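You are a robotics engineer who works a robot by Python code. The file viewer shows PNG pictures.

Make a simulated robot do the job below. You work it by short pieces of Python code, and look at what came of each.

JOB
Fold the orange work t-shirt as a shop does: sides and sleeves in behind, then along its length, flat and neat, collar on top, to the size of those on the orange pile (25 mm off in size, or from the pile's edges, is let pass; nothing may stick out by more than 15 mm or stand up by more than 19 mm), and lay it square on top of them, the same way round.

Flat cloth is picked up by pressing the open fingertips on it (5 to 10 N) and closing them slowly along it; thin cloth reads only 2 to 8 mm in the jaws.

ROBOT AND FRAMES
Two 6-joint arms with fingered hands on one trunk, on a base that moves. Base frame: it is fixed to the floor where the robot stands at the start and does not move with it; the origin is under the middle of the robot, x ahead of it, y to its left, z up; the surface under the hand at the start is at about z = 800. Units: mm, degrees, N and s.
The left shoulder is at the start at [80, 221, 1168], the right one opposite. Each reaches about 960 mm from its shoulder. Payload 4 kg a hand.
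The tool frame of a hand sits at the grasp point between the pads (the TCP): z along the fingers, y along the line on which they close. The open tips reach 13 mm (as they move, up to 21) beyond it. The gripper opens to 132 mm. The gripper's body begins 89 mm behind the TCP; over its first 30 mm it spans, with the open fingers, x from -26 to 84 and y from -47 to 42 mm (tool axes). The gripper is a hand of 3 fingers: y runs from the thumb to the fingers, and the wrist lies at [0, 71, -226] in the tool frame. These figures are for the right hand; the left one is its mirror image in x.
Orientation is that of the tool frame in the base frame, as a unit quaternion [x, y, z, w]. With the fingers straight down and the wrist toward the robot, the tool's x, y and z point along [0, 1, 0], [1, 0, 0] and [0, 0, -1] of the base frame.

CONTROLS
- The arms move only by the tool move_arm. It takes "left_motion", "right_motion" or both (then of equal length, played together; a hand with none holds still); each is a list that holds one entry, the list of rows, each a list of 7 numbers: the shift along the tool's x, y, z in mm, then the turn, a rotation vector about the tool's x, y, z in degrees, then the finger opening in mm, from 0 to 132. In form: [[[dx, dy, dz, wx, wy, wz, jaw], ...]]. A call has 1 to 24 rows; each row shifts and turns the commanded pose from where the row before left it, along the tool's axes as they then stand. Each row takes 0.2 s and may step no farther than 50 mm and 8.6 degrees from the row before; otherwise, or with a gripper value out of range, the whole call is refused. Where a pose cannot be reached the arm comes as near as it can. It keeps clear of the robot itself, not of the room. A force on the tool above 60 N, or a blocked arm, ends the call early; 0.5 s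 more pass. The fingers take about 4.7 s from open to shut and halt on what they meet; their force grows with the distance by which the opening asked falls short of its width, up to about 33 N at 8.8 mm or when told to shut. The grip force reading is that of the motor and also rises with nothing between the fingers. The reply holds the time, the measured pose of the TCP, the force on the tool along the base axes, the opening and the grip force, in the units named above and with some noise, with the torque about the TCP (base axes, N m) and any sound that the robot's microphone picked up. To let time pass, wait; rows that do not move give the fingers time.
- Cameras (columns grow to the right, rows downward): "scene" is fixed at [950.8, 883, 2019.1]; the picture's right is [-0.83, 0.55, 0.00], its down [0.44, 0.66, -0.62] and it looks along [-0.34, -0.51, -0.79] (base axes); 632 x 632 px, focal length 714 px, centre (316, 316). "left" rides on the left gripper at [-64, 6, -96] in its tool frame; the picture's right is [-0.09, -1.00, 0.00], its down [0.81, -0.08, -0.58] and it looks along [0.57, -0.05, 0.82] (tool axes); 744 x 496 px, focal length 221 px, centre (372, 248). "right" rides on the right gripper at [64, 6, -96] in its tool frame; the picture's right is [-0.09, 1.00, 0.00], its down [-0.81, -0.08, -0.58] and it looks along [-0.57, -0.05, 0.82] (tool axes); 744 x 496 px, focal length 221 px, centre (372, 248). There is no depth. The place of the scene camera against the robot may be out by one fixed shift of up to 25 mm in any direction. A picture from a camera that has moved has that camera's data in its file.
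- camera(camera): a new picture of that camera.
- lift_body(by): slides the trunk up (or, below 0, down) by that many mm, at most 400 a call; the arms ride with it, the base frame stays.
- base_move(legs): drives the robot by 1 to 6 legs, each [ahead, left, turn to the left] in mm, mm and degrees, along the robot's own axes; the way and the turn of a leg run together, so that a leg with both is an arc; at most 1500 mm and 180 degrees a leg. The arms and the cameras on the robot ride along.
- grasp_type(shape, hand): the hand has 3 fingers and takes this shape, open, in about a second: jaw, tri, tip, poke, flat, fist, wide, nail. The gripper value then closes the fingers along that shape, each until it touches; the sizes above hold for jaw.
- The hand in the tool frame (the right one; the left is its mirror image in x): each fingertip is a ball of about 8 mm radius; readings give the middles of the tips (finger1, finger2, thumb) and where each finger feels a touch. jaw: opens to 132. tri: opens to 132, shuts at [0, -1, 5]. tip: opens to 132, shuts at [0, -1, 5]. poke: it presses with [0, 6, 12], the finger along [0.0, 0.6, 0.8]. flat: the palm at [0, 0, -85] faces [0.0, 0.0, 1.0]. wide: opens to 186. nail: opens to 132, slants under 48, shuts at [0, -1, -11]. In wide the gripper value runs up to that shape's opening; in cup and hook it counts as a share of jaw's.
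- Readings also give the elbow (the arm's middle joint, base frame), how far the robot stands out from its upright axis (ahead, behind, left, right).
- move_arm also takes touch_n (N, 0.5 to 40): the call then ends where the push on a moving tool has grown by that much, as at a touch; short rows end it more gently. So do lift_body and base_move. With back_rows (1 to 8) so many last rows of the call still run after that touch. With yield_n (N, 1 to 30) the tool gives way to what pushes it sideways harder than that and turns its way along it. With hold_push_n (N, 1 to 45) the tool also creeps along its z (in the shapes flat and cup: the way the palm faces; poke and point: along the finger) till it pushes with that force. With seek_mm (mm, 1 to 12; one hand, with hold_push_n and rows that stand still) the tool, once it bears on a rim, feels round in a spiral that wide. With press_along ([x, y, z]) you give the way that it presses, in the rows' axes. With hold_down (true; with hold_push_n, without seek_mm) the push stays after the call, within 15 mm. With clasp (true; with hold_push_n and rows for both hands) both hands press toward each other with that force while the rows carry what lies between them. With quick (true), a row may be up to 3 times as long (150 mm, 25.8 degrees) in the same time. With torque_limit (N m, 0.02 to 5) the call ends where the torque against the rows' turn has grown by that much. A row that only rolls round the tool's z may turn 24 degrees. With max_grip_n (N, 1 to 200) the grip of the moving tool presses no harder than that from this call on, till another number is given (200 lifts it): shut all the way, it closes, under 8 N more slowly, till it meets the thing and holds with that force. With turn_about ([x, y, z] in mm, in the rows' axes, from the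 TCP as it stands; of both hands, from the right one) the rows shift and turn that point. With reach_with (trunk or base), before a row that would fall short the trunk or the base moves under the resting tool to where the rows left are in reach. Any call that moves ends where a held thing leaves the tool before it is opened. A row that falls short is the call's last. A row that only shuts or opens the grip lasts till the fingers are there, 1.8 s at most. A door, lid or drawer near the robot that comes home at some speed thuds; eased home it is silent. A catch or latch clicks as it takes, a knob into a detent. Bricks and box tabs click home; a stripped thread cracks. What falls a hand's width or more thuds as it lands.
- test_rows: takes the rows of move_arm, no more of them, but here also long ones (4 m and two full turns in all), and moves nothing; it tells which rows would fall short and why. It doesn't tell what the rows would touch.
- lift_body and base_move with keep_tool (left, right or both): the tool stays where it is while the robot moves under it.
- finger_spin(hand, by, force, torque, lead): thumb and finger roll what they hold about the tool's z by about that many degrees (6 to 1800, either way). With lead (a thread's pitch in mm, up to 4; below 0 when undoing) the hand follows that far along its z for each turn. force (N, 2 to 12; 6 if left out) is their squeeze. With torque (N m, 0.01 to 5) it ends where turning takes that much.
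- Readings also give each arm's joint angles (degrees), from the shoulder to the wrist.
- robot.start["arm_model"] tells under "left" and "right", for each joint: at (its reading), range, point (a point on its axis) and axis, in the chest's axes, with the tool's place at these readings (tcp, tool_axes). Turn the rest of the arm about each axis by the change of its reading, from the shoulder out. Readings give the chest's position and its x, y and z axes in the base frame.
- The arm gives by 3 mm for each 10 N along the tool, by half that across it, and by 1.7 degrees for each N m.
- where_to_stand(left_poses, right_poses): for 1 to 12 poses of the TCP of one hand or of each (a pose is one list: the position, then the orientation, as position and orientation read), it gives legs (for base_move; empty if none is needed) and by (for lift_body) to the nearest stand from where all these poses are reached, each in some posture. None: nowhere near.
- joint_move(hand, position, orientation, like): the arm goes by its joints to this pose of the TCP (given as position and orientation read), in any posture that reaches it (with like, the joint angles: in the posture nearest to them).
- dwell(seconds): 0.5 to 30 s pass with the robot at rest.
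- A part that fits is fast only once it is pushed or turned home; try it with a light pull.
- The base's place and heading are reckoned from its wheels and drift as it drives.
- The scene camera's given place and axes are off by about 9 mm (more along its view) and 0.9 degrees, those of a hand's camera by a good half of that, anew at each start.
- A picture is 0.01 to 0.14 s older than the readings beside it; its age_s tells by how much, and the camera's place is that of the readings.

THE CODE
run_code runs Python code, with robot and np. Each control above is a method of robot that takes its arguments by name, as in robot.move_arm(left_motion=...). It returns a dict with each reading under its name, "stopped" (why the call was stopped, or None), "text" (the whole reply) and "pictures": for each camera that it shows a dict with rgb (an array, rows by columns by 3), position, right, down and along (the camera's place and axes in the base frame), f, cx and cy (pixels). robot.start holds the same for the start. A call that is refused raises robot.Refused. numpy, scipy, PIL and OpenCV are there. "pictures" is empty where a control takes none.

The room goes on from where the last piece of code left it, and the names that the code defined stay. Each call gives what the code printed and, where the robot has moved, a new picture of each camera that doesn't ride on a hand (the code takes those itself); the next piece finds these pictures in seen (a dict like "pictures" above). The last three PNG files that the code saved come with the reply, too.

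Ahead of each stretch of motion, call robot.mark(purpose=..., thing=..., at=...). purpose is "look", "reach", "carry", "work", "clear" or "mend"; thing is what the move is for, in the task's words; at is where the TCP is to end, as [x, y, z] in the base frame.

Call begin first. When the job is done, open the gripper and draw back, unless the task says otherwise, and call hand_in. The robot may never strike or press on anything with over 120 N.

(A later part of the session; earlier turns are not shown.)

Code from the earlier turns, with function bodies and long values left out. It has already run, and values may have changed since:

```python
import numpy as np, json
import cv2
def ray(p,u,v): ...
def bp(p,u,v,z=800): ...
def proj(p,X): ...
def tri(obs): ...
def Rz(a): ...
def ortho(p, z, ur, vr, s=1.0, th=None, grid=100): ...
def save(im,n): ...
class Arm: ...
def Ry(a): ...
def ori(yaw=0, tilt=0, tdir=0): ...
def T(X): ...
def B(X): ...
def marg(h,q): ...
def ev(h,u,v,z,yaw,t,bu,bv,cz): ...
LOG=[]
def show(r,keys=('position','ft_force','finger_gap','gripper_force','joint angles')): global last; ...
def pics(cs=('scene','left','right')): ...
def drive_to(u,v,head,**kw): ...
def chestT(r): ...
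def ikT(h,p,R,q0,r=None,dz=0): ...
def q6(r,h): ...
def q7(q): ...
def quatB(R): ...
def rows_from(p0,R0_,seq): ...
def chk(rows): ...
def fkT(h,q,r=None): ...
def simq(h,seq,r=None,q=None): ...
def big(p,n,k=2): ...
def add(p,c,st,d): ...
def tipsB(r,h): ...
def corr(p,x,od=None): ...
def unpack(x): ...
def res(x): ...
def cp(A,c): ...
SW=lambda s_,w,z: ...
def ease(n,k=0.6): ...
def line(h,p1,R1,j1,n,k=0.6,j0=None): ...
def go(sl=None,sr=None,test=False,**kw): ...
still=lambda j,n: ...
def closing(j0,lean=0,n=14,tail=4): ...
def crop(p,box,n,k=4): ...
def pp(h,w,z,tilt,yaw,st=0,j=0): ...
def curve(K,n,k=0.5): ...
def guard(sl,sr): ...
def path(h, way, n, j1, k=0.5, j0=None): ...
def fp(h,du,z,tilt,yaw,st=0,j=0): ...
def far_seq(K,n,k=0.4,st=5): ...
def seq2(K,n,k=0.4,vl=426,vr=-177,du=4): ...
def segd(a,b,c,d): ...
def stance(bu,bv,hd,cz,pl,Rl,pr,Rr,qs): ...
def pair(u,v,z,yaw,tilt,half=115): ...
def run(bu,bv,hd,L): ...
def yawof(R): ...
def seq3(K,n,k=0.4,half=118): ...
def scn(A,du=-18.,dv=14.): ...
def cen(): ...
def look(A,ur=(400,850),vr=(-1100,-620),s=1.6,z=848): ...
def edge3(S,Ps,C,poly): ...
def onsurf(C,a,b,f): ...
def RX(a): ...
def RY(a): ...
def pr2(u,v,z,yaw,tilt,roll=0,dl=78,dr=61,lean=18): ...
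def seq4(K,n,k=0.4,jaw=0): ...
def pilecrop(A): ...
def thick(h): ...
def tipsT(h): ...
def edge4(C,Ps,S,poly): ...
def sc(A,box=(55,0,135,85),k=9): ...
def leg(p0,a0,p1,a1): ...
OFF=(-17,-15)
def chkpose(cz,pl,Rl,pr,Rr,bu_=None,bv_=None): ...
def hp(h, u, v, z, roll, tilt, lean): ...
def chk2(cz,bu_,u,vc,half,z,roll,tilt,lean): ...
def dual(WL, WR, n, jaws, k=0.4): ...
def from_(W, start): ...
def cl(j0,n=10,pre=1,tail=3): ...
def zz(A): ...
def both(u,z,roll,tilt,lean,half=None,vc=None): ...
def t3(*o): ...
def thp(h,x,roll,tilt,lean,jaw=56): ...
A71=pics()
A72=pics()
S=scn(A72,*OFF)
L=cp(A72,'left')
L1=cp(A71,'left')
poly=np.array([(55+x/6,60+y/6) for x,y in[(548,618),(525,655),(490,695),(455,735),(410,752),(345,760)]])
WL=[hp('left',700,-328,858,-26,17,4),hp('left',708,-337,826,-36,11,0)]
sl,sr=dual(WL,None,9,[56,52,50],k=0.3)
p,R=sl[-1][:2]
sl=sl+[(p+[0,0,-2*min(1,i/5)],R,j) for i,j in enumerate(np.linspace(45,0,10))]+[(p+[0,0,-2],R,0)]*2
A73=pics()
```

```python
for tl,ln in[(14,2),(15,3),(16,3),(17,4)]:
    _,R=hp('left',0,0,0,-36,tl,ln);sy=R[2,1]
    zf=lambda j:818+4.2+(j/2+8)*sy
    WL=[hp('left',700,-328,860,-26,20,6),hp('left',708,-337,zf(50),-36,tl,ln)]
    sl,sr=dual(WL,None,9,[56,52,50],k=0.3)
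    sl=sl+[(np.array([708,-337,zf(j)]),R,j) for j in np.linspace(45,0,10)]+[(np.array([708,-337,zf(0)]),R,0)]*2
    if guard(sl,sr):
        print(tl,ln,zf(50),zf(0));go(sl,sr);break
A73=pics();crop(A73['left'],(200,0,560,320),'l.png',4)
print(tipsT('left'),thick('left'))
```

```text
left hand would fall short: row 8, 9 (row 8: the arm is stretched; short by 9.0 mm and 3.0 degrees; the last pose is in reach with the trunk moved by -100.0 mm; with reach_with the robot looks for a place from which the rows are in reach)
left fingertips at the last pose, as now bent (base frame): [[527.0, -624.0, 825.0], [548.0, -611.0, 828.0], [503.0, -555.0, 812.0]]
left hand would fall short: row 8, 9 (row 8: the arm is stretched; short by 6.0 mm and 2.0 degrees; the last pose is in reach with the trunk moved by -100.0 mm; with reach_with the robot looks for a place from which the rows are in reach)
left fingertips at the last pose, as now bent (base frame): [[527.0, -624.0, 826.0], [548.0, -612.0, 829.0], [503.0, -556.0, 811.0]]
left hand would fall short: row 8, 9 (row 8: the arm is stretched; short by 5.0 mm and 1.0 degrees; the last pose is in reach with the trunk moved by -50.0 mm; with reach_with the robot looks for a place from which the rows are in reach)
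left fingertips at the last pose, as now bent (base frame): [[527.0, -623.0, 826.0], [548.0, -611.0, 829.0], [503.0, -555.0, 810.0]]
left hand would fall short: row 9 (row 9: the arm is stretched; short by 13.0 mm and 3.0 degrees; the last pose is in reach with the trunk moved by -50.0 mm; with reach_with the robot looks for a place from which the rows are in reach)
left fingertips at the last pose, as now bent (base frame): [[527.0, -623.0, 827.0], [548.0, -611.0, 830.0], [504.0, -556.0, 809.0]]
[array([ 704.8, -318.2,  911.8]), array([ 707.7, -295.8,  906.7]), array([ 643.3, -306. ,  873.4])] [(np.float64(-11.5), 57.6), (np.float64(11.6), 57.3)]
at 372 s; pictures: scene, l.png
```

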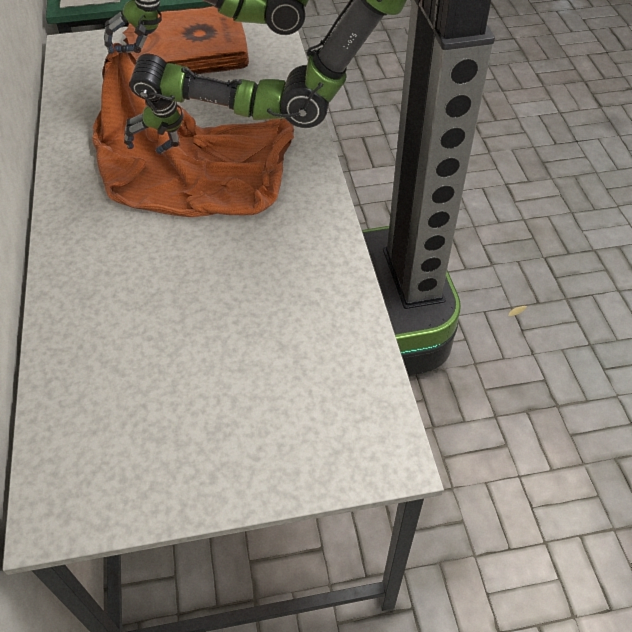

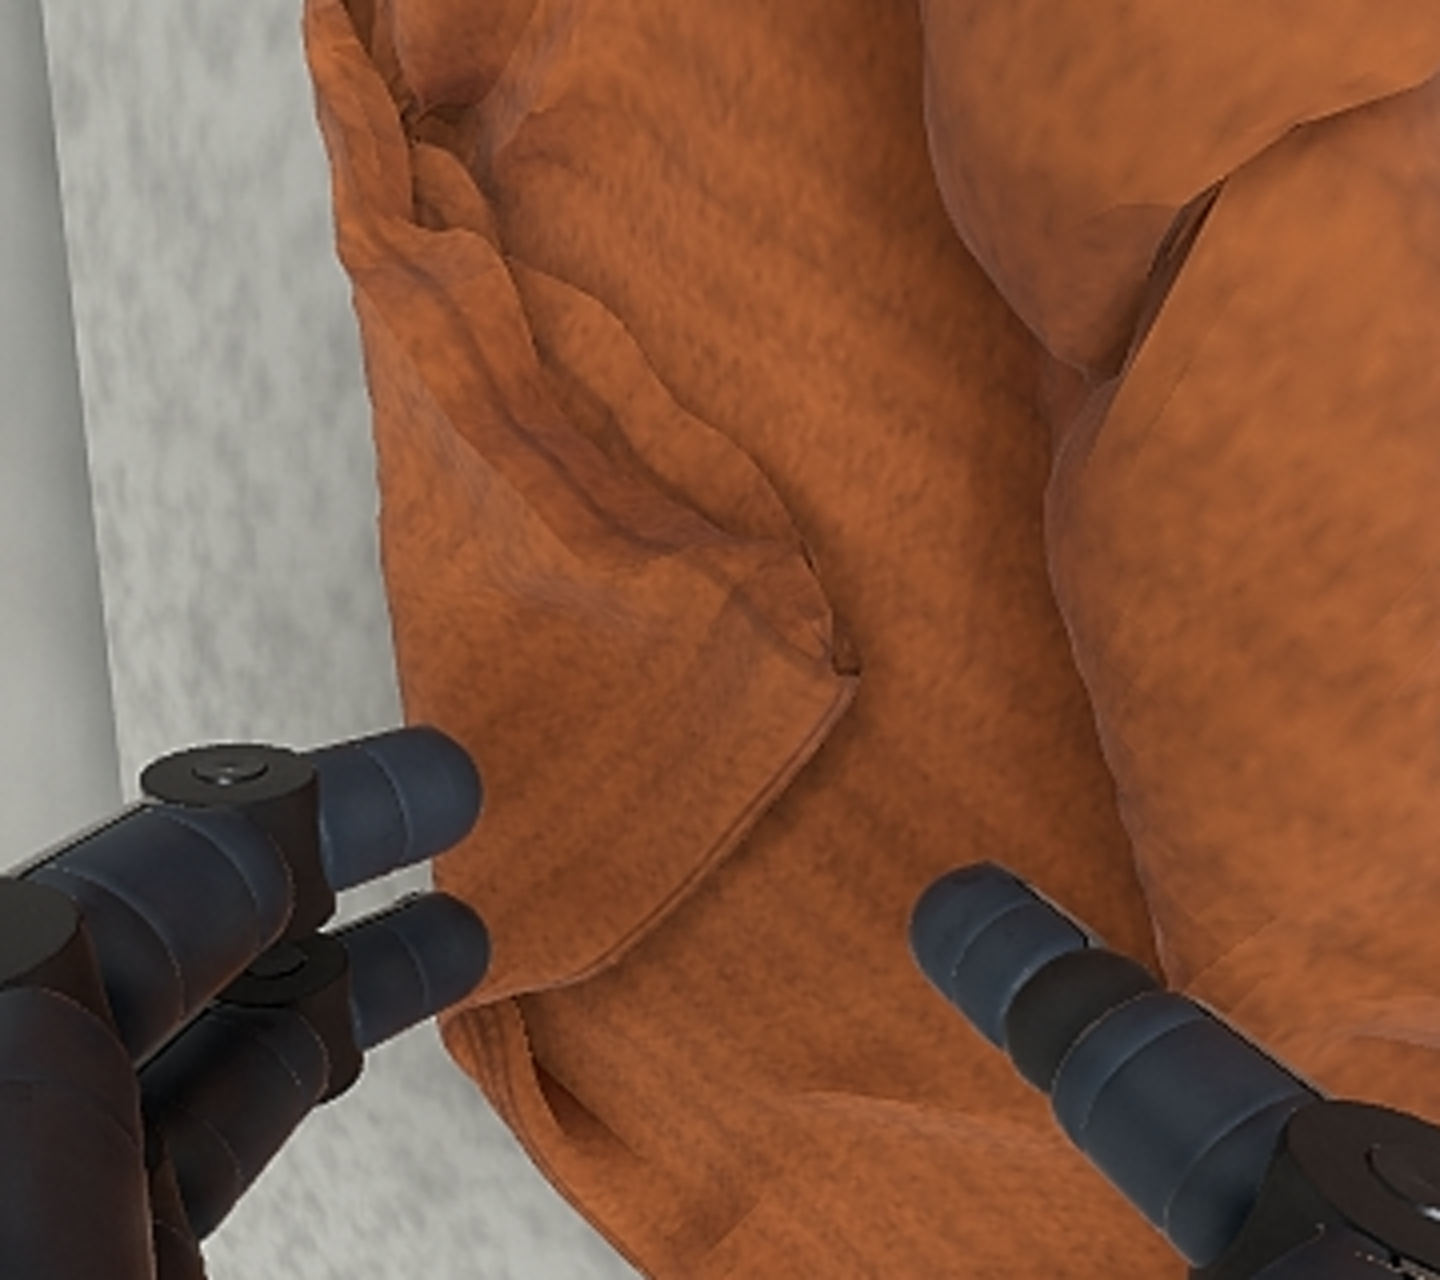

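```python
r=robot.base_move(legs=[[38,0,0]]);show(r)
for tl,ln in[(11,0),(13,1),(15,3)]:
    _,R=hp('left',0,0,0,-36,tl,ln);sy=R[2,1]
    zf=lambda j:818+4.2+(j/2+8)*sy
    WL=[hp('left',709,-330,860,-26,17,5),hp('left',708,-337,zf(50),-36,tl,ln)]
    sl,sr=dual(WL,None,9,[56,52,50],k=0.3)
    if guard(sl+[(np.array([708,-337,zf(0)]),R,0)],sr):
        print(tl,ln,zf(50),zf(0));go(sl,sr);break
A73=pics();crop(A73['left'],(200,0,560,320),'l.png',4)
print(tipsT('left'),thick('left'))
```

```text
t 374.1 stopped None base [-34.0, -302.5, -23.1] chest [-31.2, -299.5, 1432.0]
  left T [ 709.1 -305.1  895.8] F [-0.5  2.  -0.3] gap 55.7 gf 0.1 q [-19.5, 22.7, 0.0, 76.8, 15.5, -105.0, 13.2]
  right T [ 754.9 -561.9 1009.8] F [ 1.7 -0.7 -0.4] gap 10.6 gf 32.6 q [6.2, 17.7, 0.0, 100.4, 0.8, -110.1, -5.3]
left hand would fall short: row 9 (row 9: the arm is stretched; short by 12.0 mm and 4.0 degrees; the last pose is in reach with the trunk moved by -50.0 mm; with reach_with the robot looks for a place from which the rows are in reach)
left fingertips at the last pose, as now bent (base frame): [[529.0, -625.0, 822.0], [549.0, -612.0, 825.0], [503.0, -556.0, 813.0]]
left hand would fall short: row 9 (row 9: the arm is stretched; short by 6.0 mm and 2.0 degrees; the last pose is in reach with the trunk moved by -50.0 mm; with reach_with the robot looks for a place from which the rows are in reach)
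left fingertips at the last pose, as now bent (base frame): [[529.0, -625.0, 824.0], [549.0, -612.0, 826.0], [504.0, -556.0, 812.0]]
15 3 830.0904026014739 824.1128248730846
t 377.8 stopped None base [-34.0, -302.5, -23.1] chest [-29.5, -300.8, 1432.0]
  left T [ 708.5 -336.5  829.6] F [-0.2  0.7  1.2] gap 50.2 gf 0.0 q [-29.1, 45.3, 0.0, 28.9, -9.0, -99.3, -4.9]
  right T [ 756.5 -562.3 1008.9] F [ 0.7 -0.7  0.2] gap 10.6 gf 33.3 q [6.2, 17.7, 0.0, 100.4, 0.8, -110.1, -5.3]
[array([ 728.1, -365.8,  830.6]), array([ 742.4, -346.6,  834.1]), array([ 684.5, -317. ,  817.3])] [(np.float64(-11.9), 50.8), (np.float64(12.3), 51.2)]
at 378 s; pictures: scene, l.png
```

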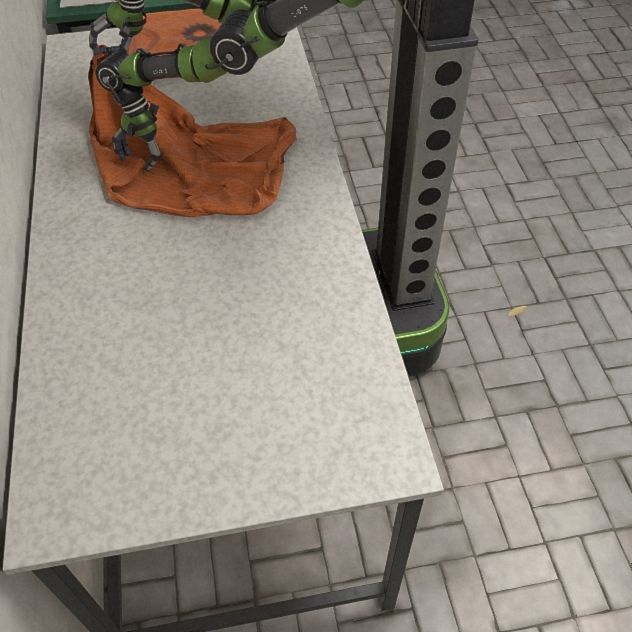

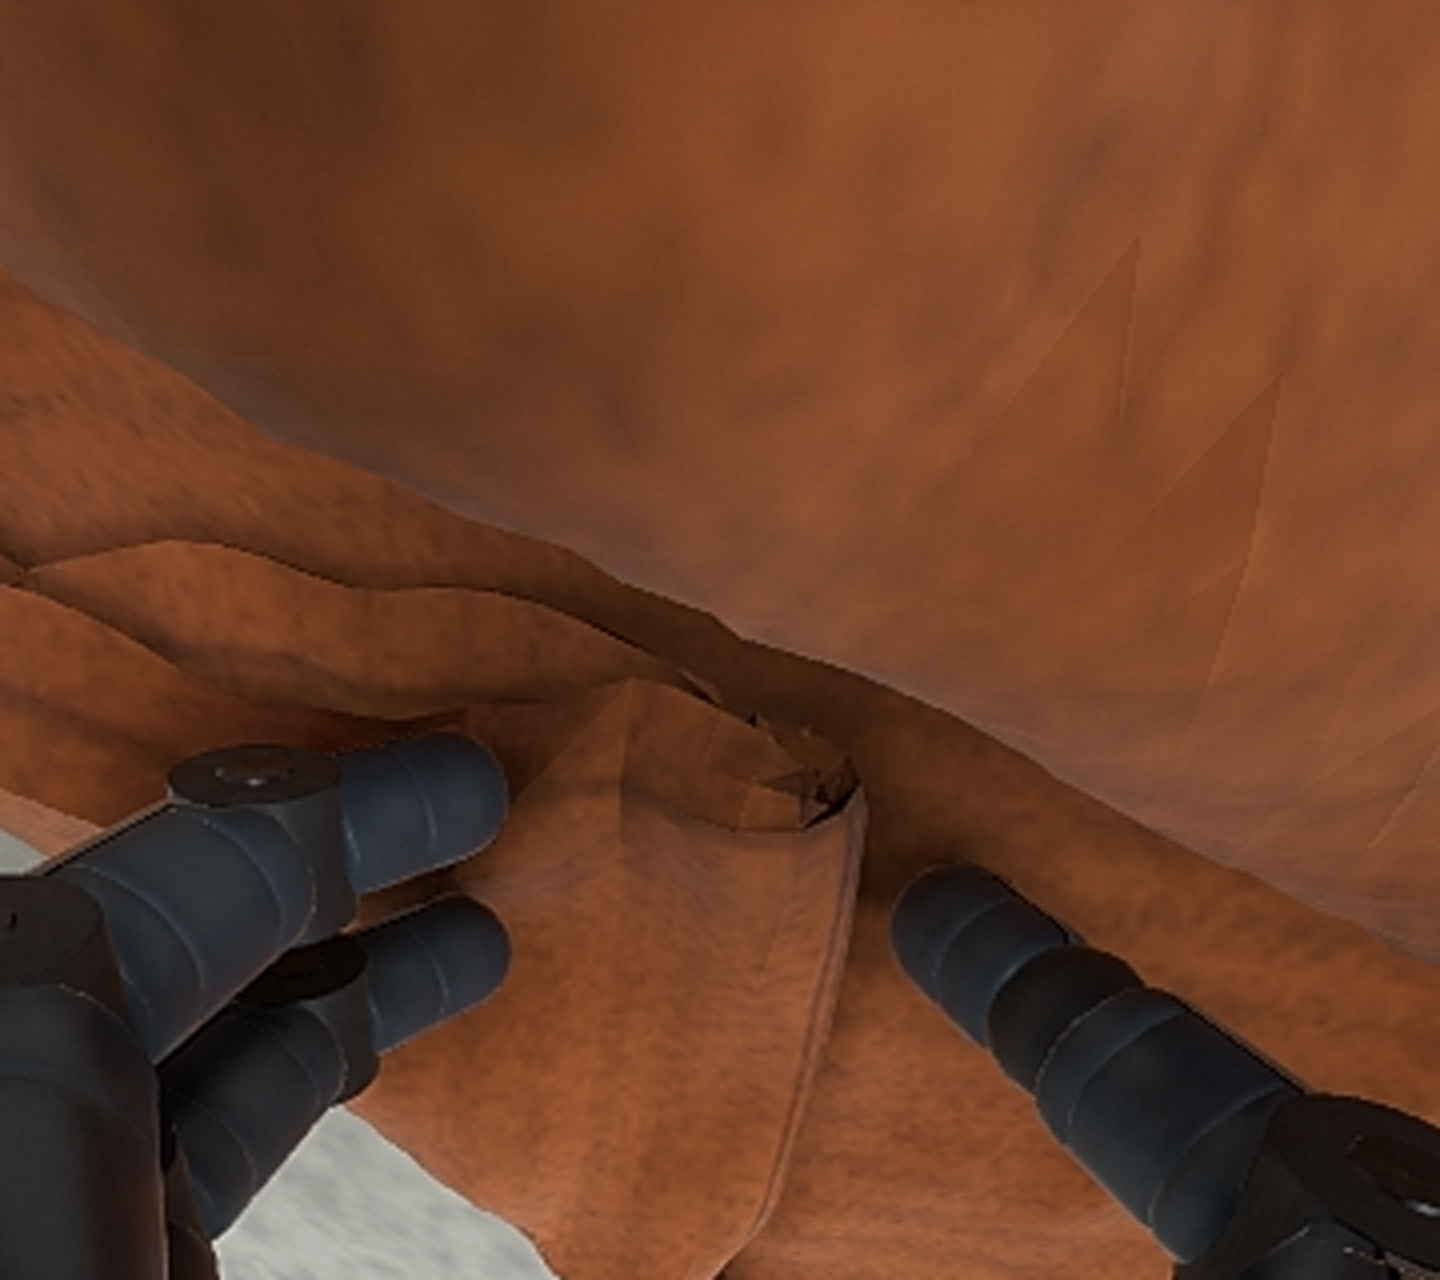

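```python
robot.mark(purpose='mend',thing='orange work t-shirt (take the hem by its left corner)',at=B([707,-335,824]).tolist())
_,R=hp('left',0,0,0,-36,15,3);sy=R[2,1]
zf=lambda j:817.5+4.2+(j/2+8)*sy
sl=[(np.array([707,-335,zf(j)]),R,j) for j in np.linspace(45,0,10)]+[(np.array([707,-335,zf(0)]),R,0)]*2
if guard(sl,None): go(sl,None)
A74=pics();crop(A74['left'],(200,0,560,320),'l.png',4)
print(tipsT('left'),thick('left'),thick('right'))
```

```text
t 381.6 stopped None base [-34.0, -302.5, -23.1] chest [-29.4, -301.0, 1432.0]
  left T [ 707.4 -335.6  822.9] F [0.  0.4 1.6] gap 6.7 gf 33.1 q [-29.1, 46.2, 0.0, 26.0, -9.2, -97.3, -5.1]
  right T [ 756.6 -562.4 1008.8] F [ 0.4 -0.3  0.1] gap 10.6 gf 33.3 q [6.2, 17.7, 0.0, 100.4, 0.8, -110.1, -5.3]
[array([ 705.9, -348.9,  819.9]), array([ 718.5, -328.8,  822.4]), array([ 704.5, -332.4,  821.6])] [(np.float64(-11.9), 0.6), (np.float64(11.9), -1.5)] [(np.float64(12.7), 1.2), (np.float64(-11.9), 2.0)]
at 382 s; pictures: scene, l.png
```

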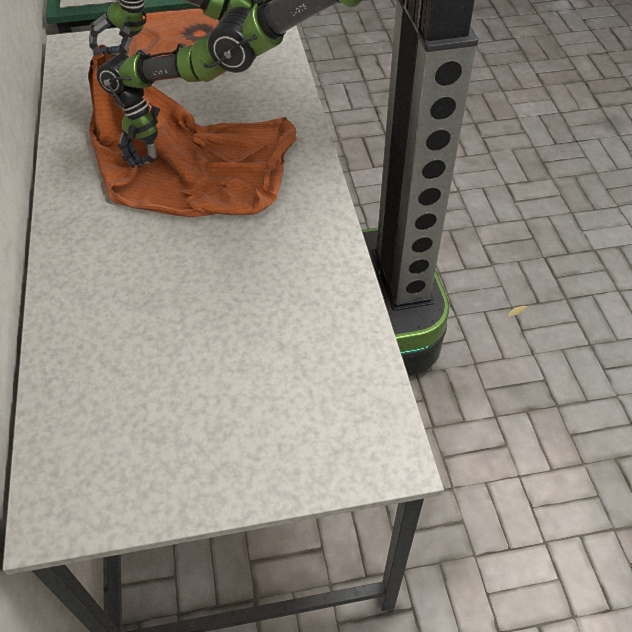

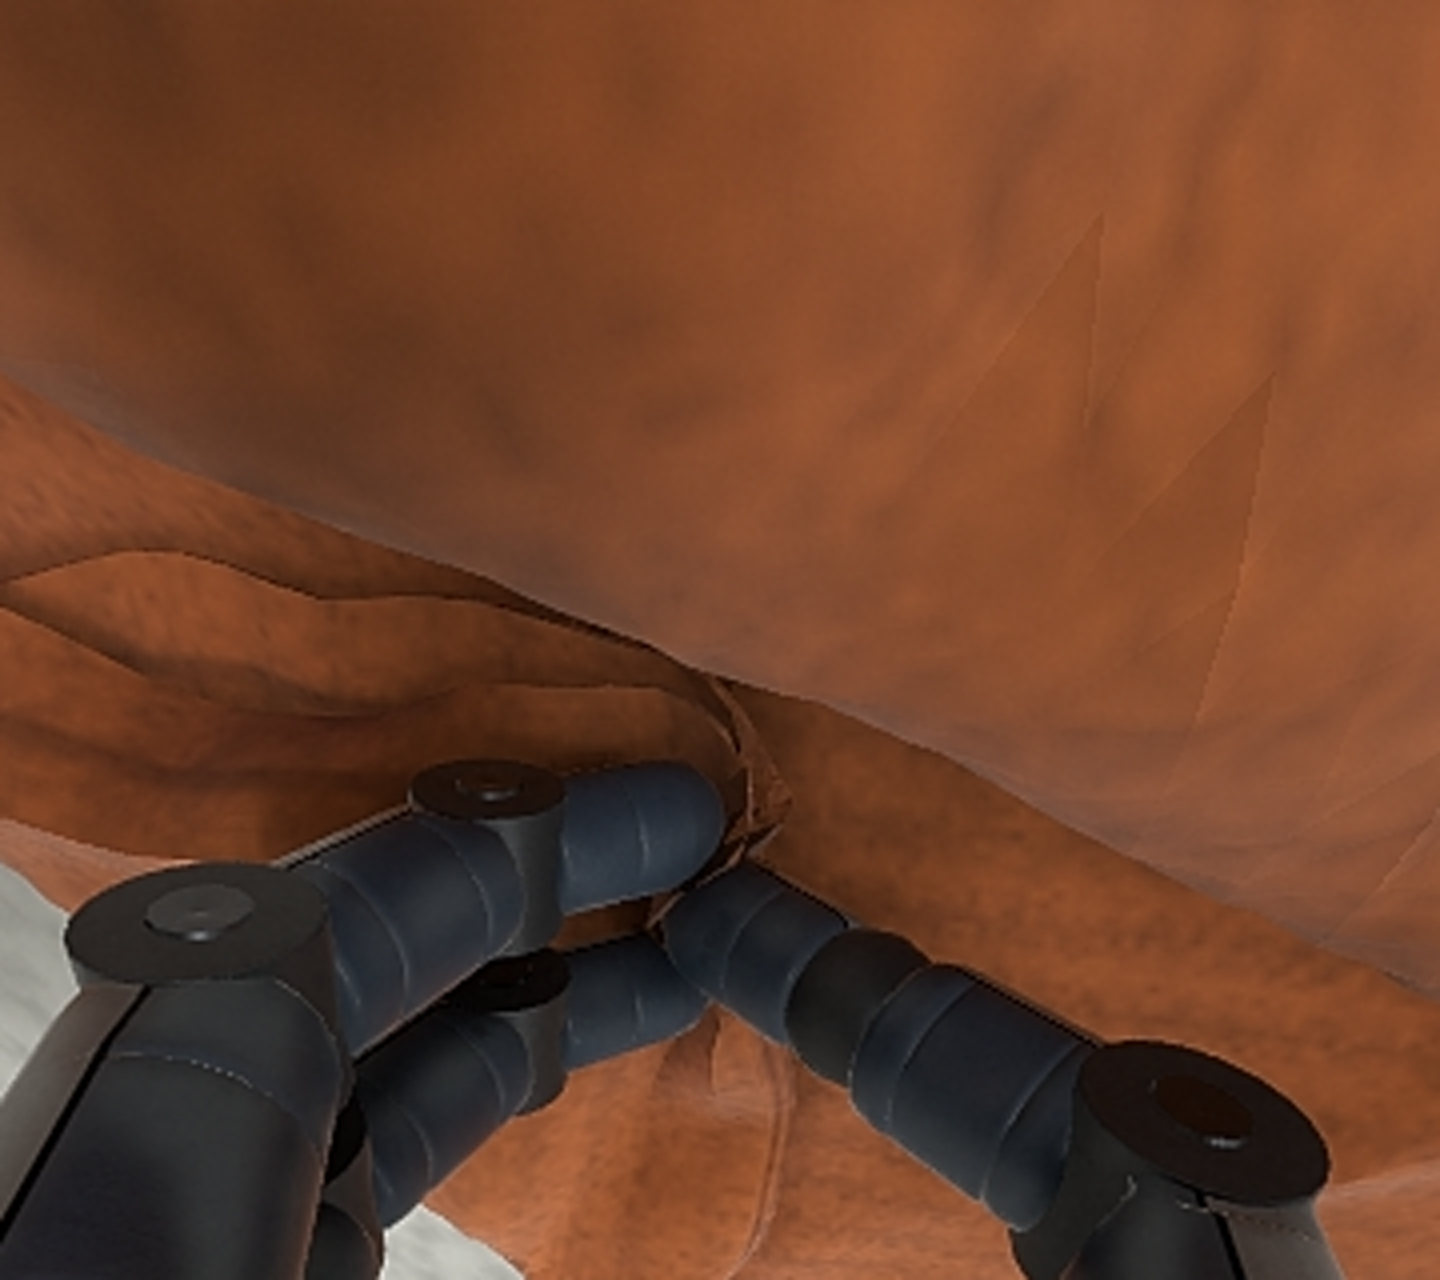

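```python
WL=[hp('left',708,-328,862,-30,21,3),hp('left',722,-275,935,-12,36,3)]
robot.mark(purpose='mend',thing='orange work t-shirt (open the hem out)',at=B(WL[-1][0]).tolist())
sl,sr=dual(WL,None,9,0,k=0.4)
if guard(sl,sr): go(sl,sr)
A75=pics();crop(A75['scene'],(55,20,305,235),'c.png',5);big(A75['left'],'l.png',2)
print(thick('left'),thick('right'))
```

```text
t 384.7 stopped None base [-34.0, -302.5, -23.1] chest [-29.7, -300.4, 1432.0]
  left T [ 722.1 -275.2  935.1] F [ 0.3  0.4 -0.2] gap 6.7 gf 33.1 q [-23.7, 23.0, 0.0, 83.2, -3.9, -111.1, 10.7]
  right T [ 756.6 -562.1 1008.9] F [ 0.5 -0.7  0. ] gap 10.6 gf 32.6 q [6.2, 17.8, 0.0, 100.3, 0.8, -110.0, -5.3]
[(np.float64(-11.9), 0.6), (np.float64(12.3), -1.5)] [(np.float64(12.7), 1.2), (np.float64(-11.9), 2.0)]
at 385 s; pictures: scene, c.png, l.png
```

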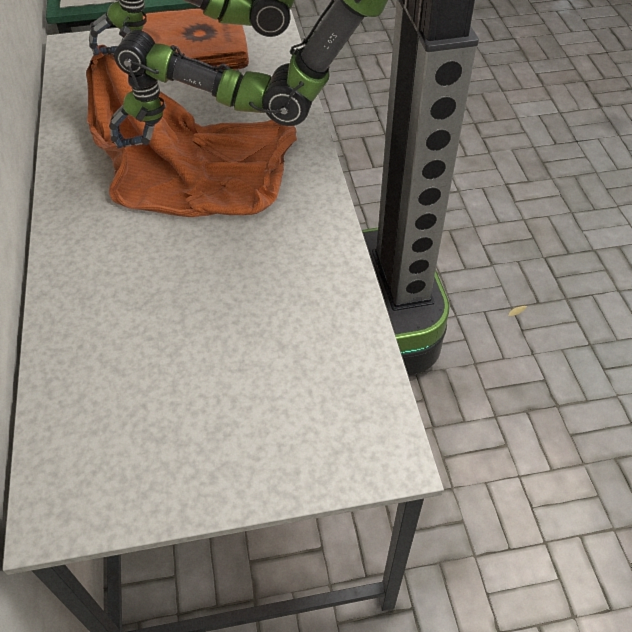

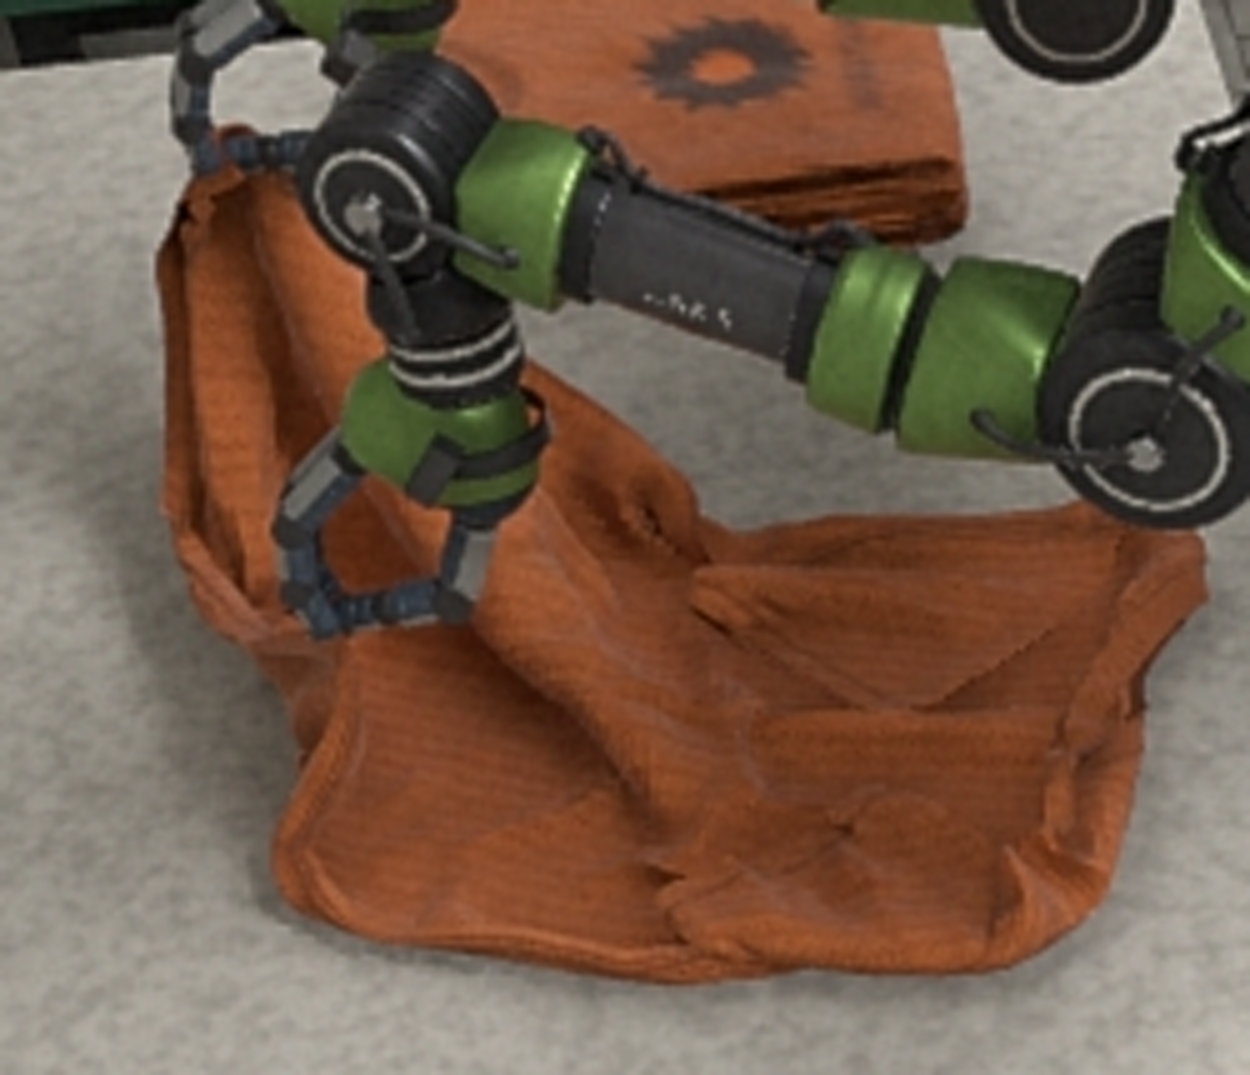

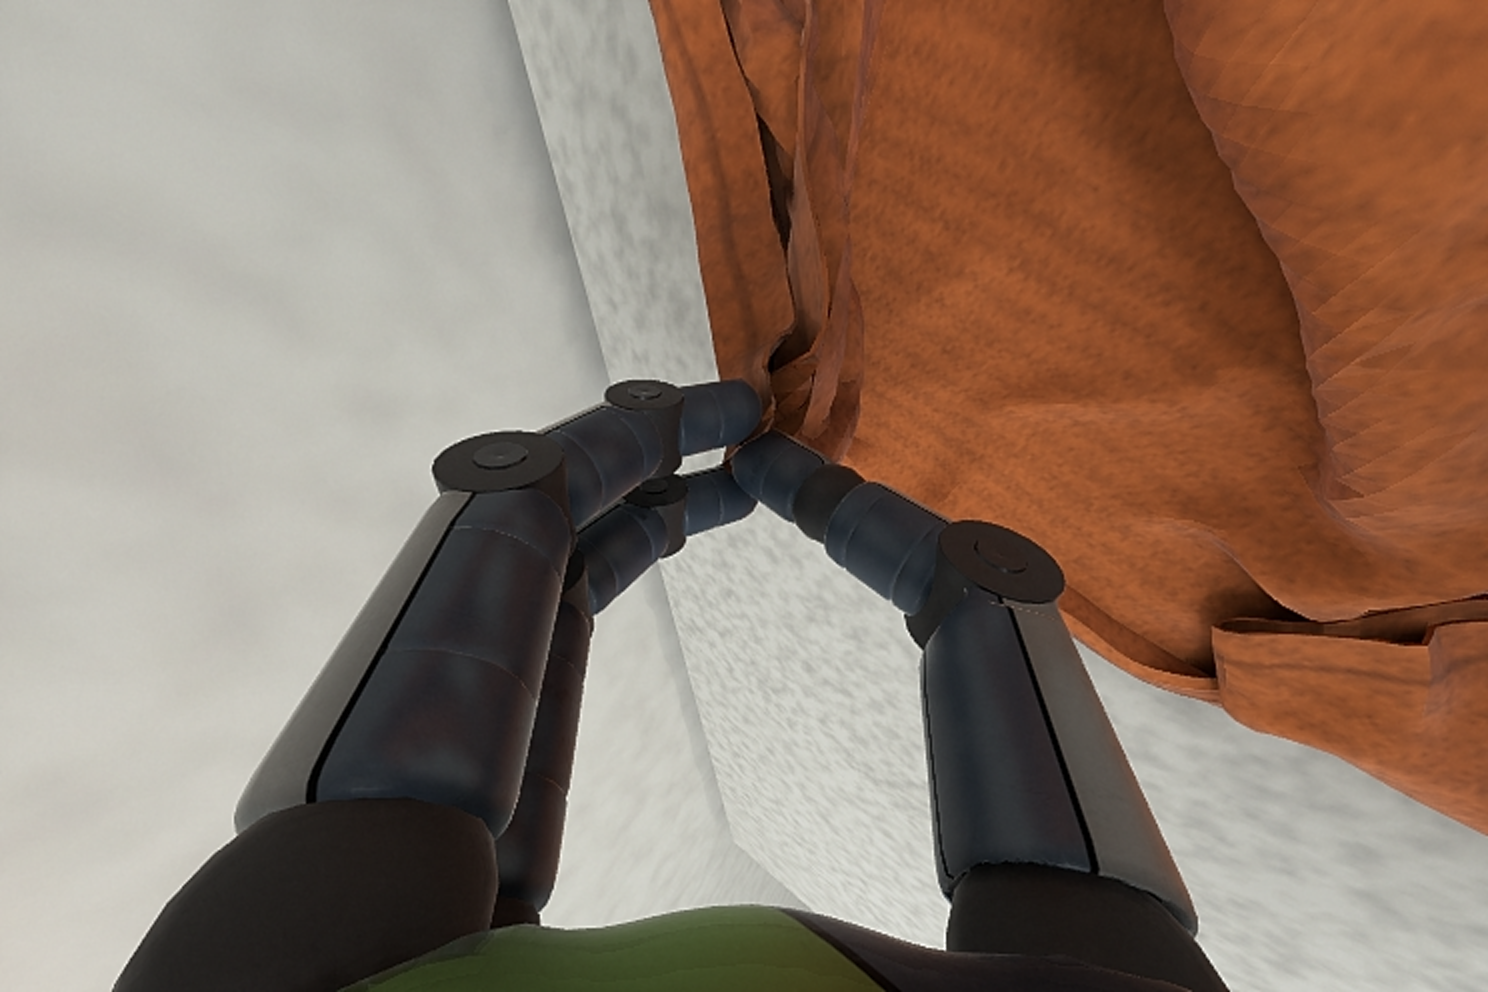

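```python
print(len(LOG))
idx=np.linspace(0,len(LOG)-14,20).astype(int)
ims=[]
for i in idx:
    o=LOG[i][0]
    if 'scene' in o:
        im=o['scene']['rgb'][0:400,0:400].copy();cv2.putText(im,f"{i} t{LOG[i][1]['time']:.0f}",(5,390),0,0.7,(0,0,255),2);ims.append(im)
while len(ims)%5: ims.append(np.zeros_like(ims[0]))
save(np.vstack([np.hstack(ims[i:i+5]) for i in range(0,len(ims),5)]),'hist.png')
bv=-200;hd=0
for a in[(1432,83,620,-290,225,1200,0,75,0),(1432,83,560,-290,225,1330,0,85,0),(1587,83,560,-290,225,1485,0,85,0),(1587,-380,100,-200,225,1150,0,60,0),(1400,-380,300,-200,225,950,0,45,0),(1400,110,885,-200,232,830,0,35,0),(1400,110,885,-200,232,830,45,30,0),(1380,110,860,-200,45,835,45,30,15)]:
    chk2(*a)
```

```text
80
(1432, 83, 620, 225, 1200, 0, 75, 0) [(2, [-18.0, 3.0, 144.0, -10.0, -113.0, 10.0]), (2, [19.0, 3.0, 144.0, 11.0, -113.0, -11.0])] 422
(1432, 83, 560, 225, 1330, 0, 85, 0) [(-79, [-29.0, 13.0, 147.0, -28.0, -115.0, 10.0]), (-76, [31.0, 13.0, 147.0, 29.0, -115.0, -11.0])] 386
(1587, 83, 560, 225, 1485, 0, 85, 0) [(-79, [-29.0, 13.0, 147.0, -28.0, -115.0, 10.0]), (-76, [31.0, 13.0, 147.0, 29.0, -115.0, -11.0])] 386
(1587, -380, 100, 225, 1150, 0, 60, 0) [(14, [2.0, -19.0, 133.0, 1.0, -94.0, -2.0]), (14, [0.0, -19.0, 133.0, -0.0, -94.0, 0.0])] 439
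(1400, -380, 300, 225, 950, 0, 45, 0) [(7, [1.0, 20.0, 93.0, 0.0, -108.0, -1.0]), (7, [0.0, 20.0, 93.0, -0.0, -108.0, 0.0])] 442
(1400, 110, 885, 232, 830, 0, 35, 0) [(24, [1.0, 49.0, 26.0, -0.0, -80.0, -2.0]), (24, [1.0, 48.0, 26.0, -0.0, -80.0, -0.0])] 442
(1400, 110, 885, 232, 830, 45, 30, 0) [(8, [6.0, 55.0, 12.0, 28.0, -73.0, 22.0]), (10, [5.0, 55.0, 12.0, 28.0, -73.0, 23.0])] 442
(1380, 110, 860, 45, 835, 45, 30, 15) [(32, [-6.0, 45.0, 34.0, 40.0, -83.0, 29.0]), (33, [-7.0, 44.0, 36.0, 40.0, -82.0, 30.0])] 90
at 385 s; pictures: hist.png
```

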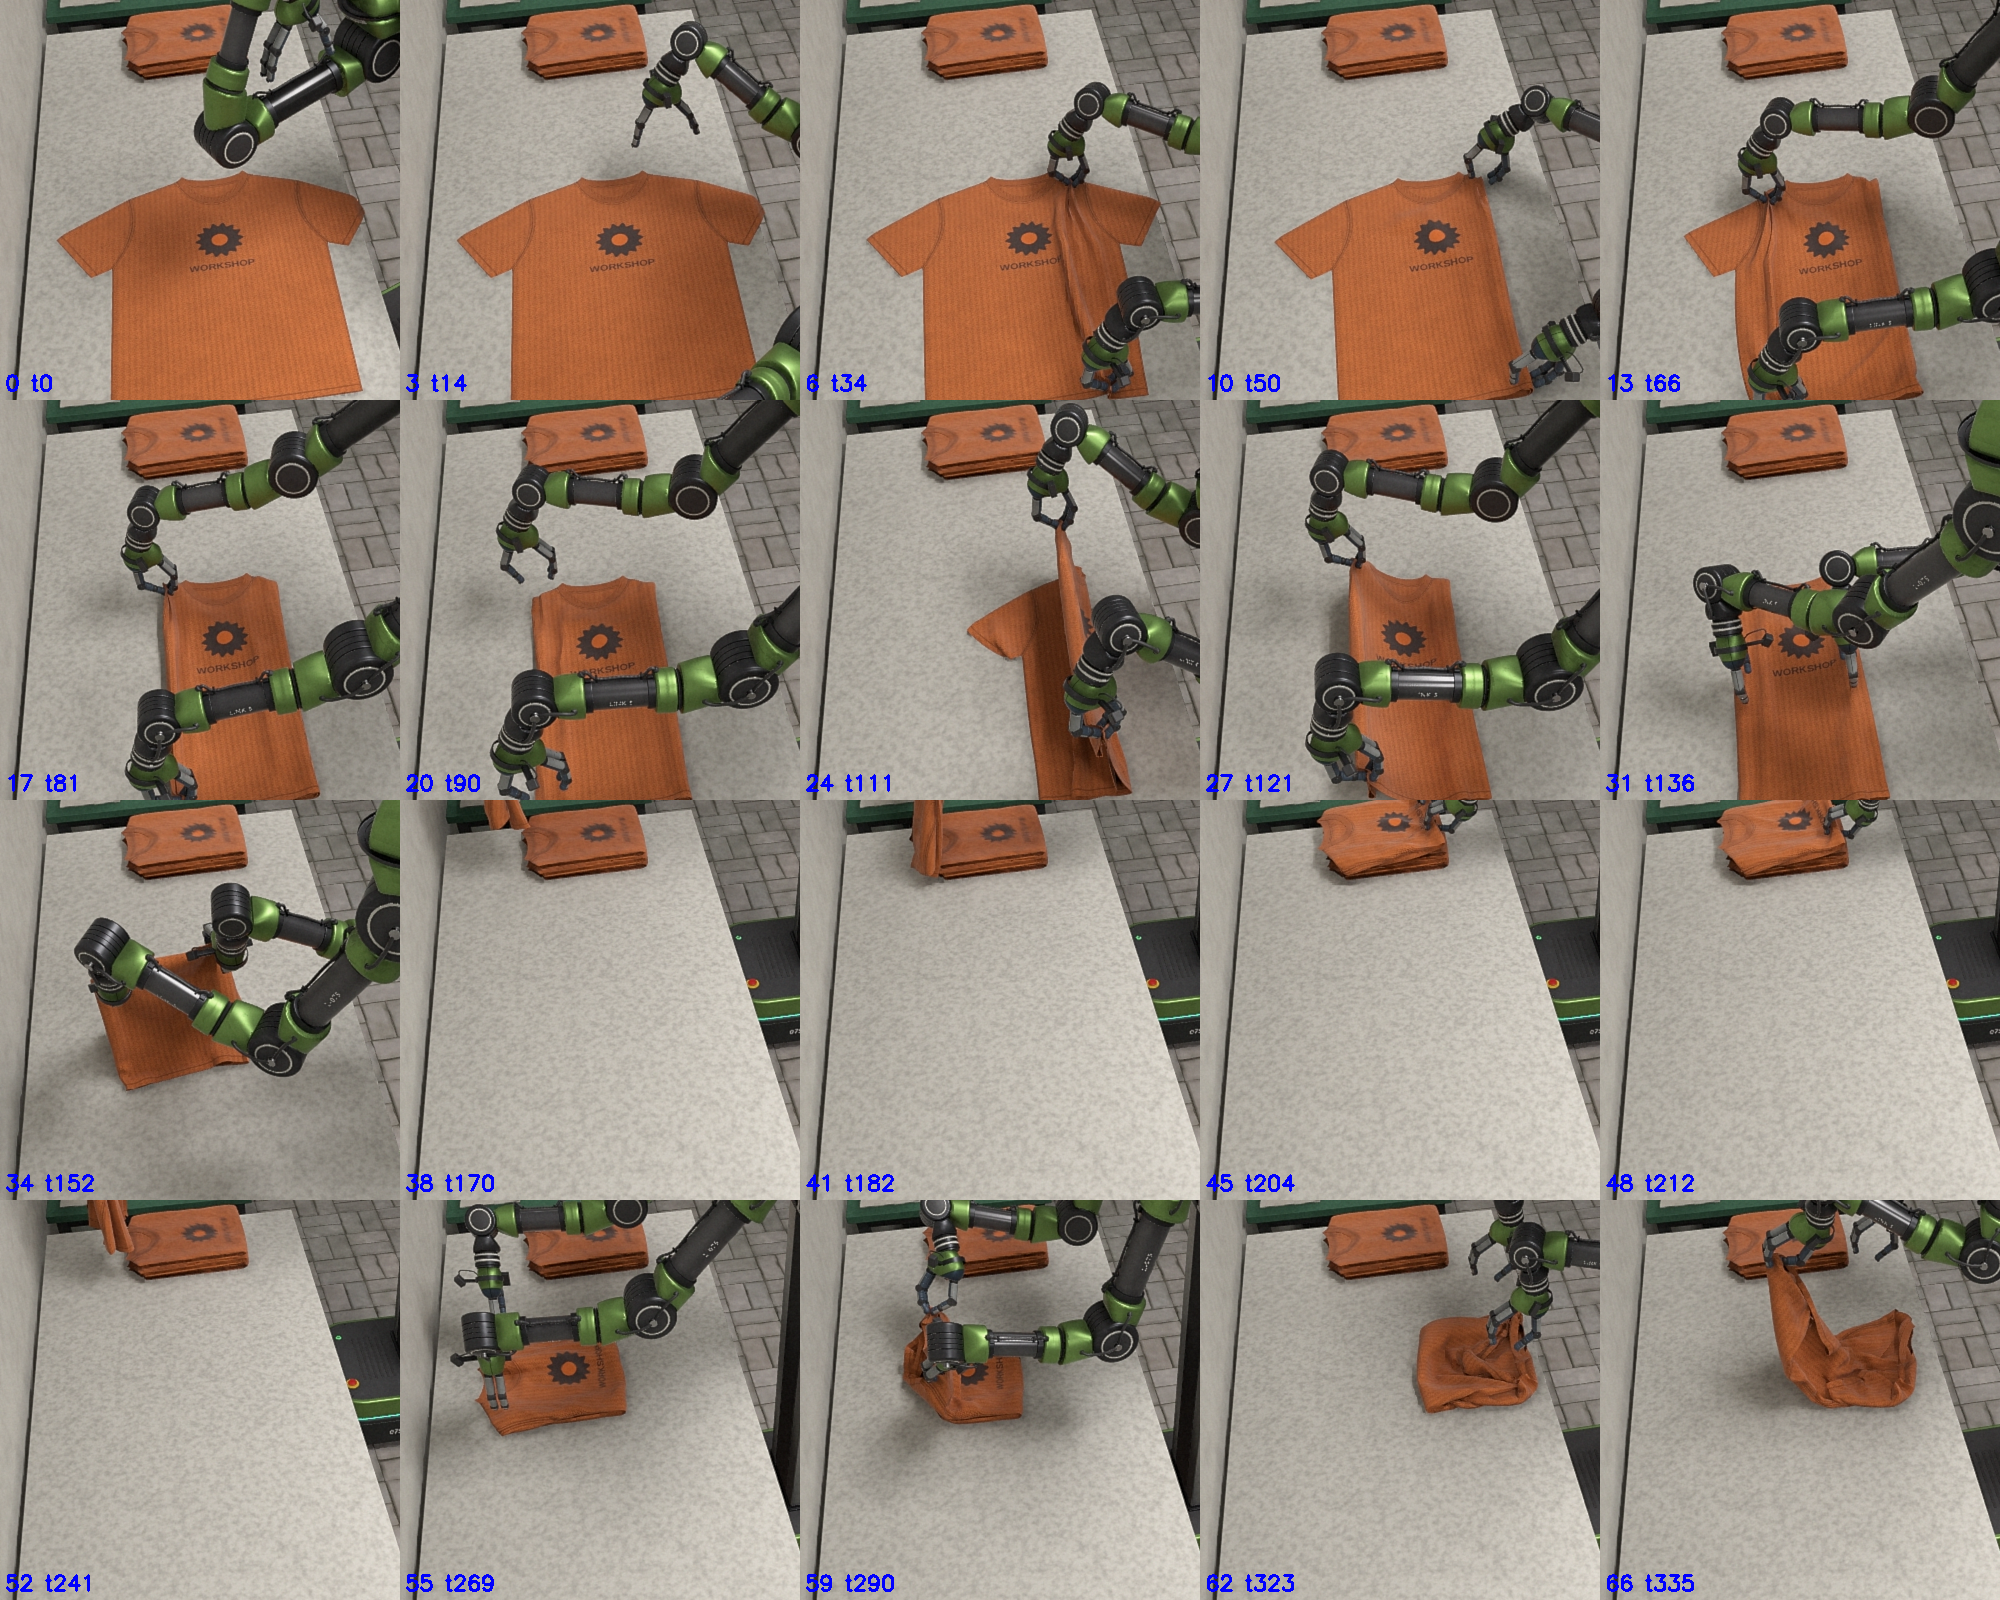

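```python
save(ortho(scn(A75,*OFF),0,(-1100,300),(-1200,600),0.6,grid=200),'o.png')
bv=-290;hd=0
for ah in(480,540,600,660):
    for dz in(-80,-160,-240,-340,-440):
        o=[(tl,chkpose(1587,*hp('left',ah,-290+225,1587+dz,0,tl,0),*hp('right',ah,-290-225,1587+dz,0,tl,0),bu_=0)[0][0]) for tl in(50,60,70,80,90,100)]
        print(ah,dz,o)
```

```text
480 -80 [(50, -200), (60, -163), (70, -131), (80, -108), (90, -100), (100, -100)]
480 -160 [(50, -150), (60, -114), (70, -87), (80, -77), (90, -78), (100, -59)]
480 -240 [(50, -98), (60, -61), (70, -42), (80, -44), (90, -30), (100, -7)]
480 -340 [(50, -40), (60, 1), (70, 2), (80, 4), (90, 8), (100, 13)]
480 -440 [(50, 6), (60, 15), (70, 16), (80, 19), (90, 24), (100, 31)]
540 -80 [(50, -186), (60, -144), (70, -102), (80, -64), (90, -41), (100, -44)]
540 -160 [(50, -142), (60, -99), (70, -56), (80, -22), (90, -24), (100, -14)]
540 -240 [(50, -96), (60, -53), (70, -10), (80, 1), (90, 2), (100, 6)]
540 -340 [(50, -39), (60, 1), (70, 11), (80, 12), (90, 15), (100, 19)]
540 -440 [(50, 6), (60, 20), (70, 23), (80, 26), (90, 30), (100, 36)]
600 -80 [(50, -174), (60, -131), (70, -88), (80, -45), (90, -2), (100, 3)]
600 -160 [(50, -132), (60, -89), (70, -46), (80, -3), (90, 6), (100, 7)]
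600 -240 [(50, -89), (60, -46), (70, -3), (80, 11), (90, 11), (100, 14)]
600 -340 [(50, -33), (60, 3), (70, 18), (80, 20), (90, 22), (100, 27)]
600 -440 [(50, 7), (60, 20), (70, 32), (80, 33), (90, 37), (100, 43)]
660 -80 [(50, -155), (60, -113), (70, -70), (80, -27), (90, 5), (100, 13)]
660 -160 [(50, -116), (60, -74), (70, -31), (80, 4), (90, 16), (100, 17)]
660 -240 [(50, -75), (60, -33), (70, 3), (80, 17), (90, 21), (100, 24)]
660 -340 [(50, -21), (60, 6), (70, 20), (80, 30), (90, 32), (100, 35)]
660 -440 [(50, 10), (60, 22), (70, 36), (80, 43), (90, 46), (100, 51)]
at 385 s; pictures: o.png
```

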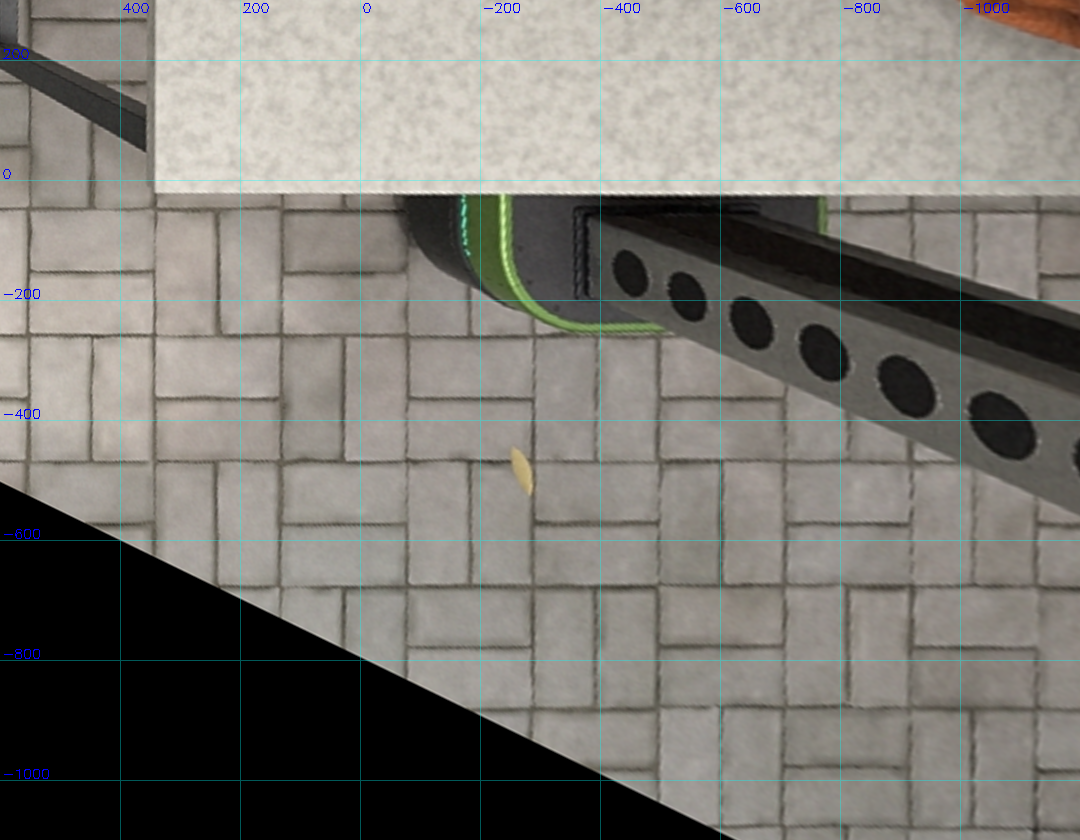

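```python
def two(u,vc,half,z,roll,tilt,lean):
    return hp('left',u,vc+half,z,roll,tilt,lean),hp('right',u,vc-half,z,roll,tilt,lean)
WL=[hp('left',728,-165,1040,-4,56,0),hp('left',728,-85,1180,0,77,0),hp('left',728,-66,1335,0,96,0)]
WR=[hp('right',745,-548,1075,0,60,0),hp('right',733,-525,1185,0,77,0),hp('right',725,-518,1335,0,96,0)]
robot.mark(purpose='mend',thing='orange work t-shirt (hang it by the hem to shake the folds out)',at=B([728,-66,1490]).tolist())
sl,sr=dual(WL,WR,22,0,k=0.25)
if guard(sl,sr):
    r=go(sl,sr)
    if not r['stopped']:
        r=robot.lift_body(by=150);show(r)
A76=pics();big(A76['scene'],'s.png',2)
save(cv2.resize(np.vstack([A76['left']['rgb'],A76['right']['rgb']]),None,fx=1.4,fy=1.4,interpolation=cv2.INTER_CUBIC),'lr.png');print(thick('left'),thick('right'))
```

```text
t 389.7 stopped None base [-34.0, -302.5, -23.1] chest [-29.6, -299.5, 1432.0]
  left T [ 729.6  -63.9 1334.8] F [ 0.8 -5.2 -6.8] gap 6.7 gf 33.5 q [1.2, 18.1, 0.0, 137.6, 1.8, -99.9, -0.7]
  right T [ 724.3 -516.5 1335.5] F [2.  1.  0.9] gap 10.4 gf 32.8 q [1.0, 17.6, 0.0, 138.4, 0.7, -99.9, -0.2]
t 392.1 stopped None base [-34.0, -302.5, -23.1] chest [-30.2, -299.2, 1582.3]
  left T [ 728.6  -64.2 1485. ] F [ 0.9 -5.4 -7.1] gap 6.7 gf 32.7 q [1.2, 18.0, 0.0, 137.6, 1.8, -99.7, -0.7]
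  right T [ 723.4 -516.5 1485.7] F [2.2 1.3 0.7] gap 10.4 gf 33.0 q [1.1, 17.5, 0.0, 138.4, 0.7, -99.7, -0.2]
[(np.float64(-11.9), 0.6), (np.float64(12.3), -1.5)] [(np.float64(12.7), 0.7), (np.float64(-11.9), 0.9)]
at 393 s; pictures: scene, s.png, lr.png
```

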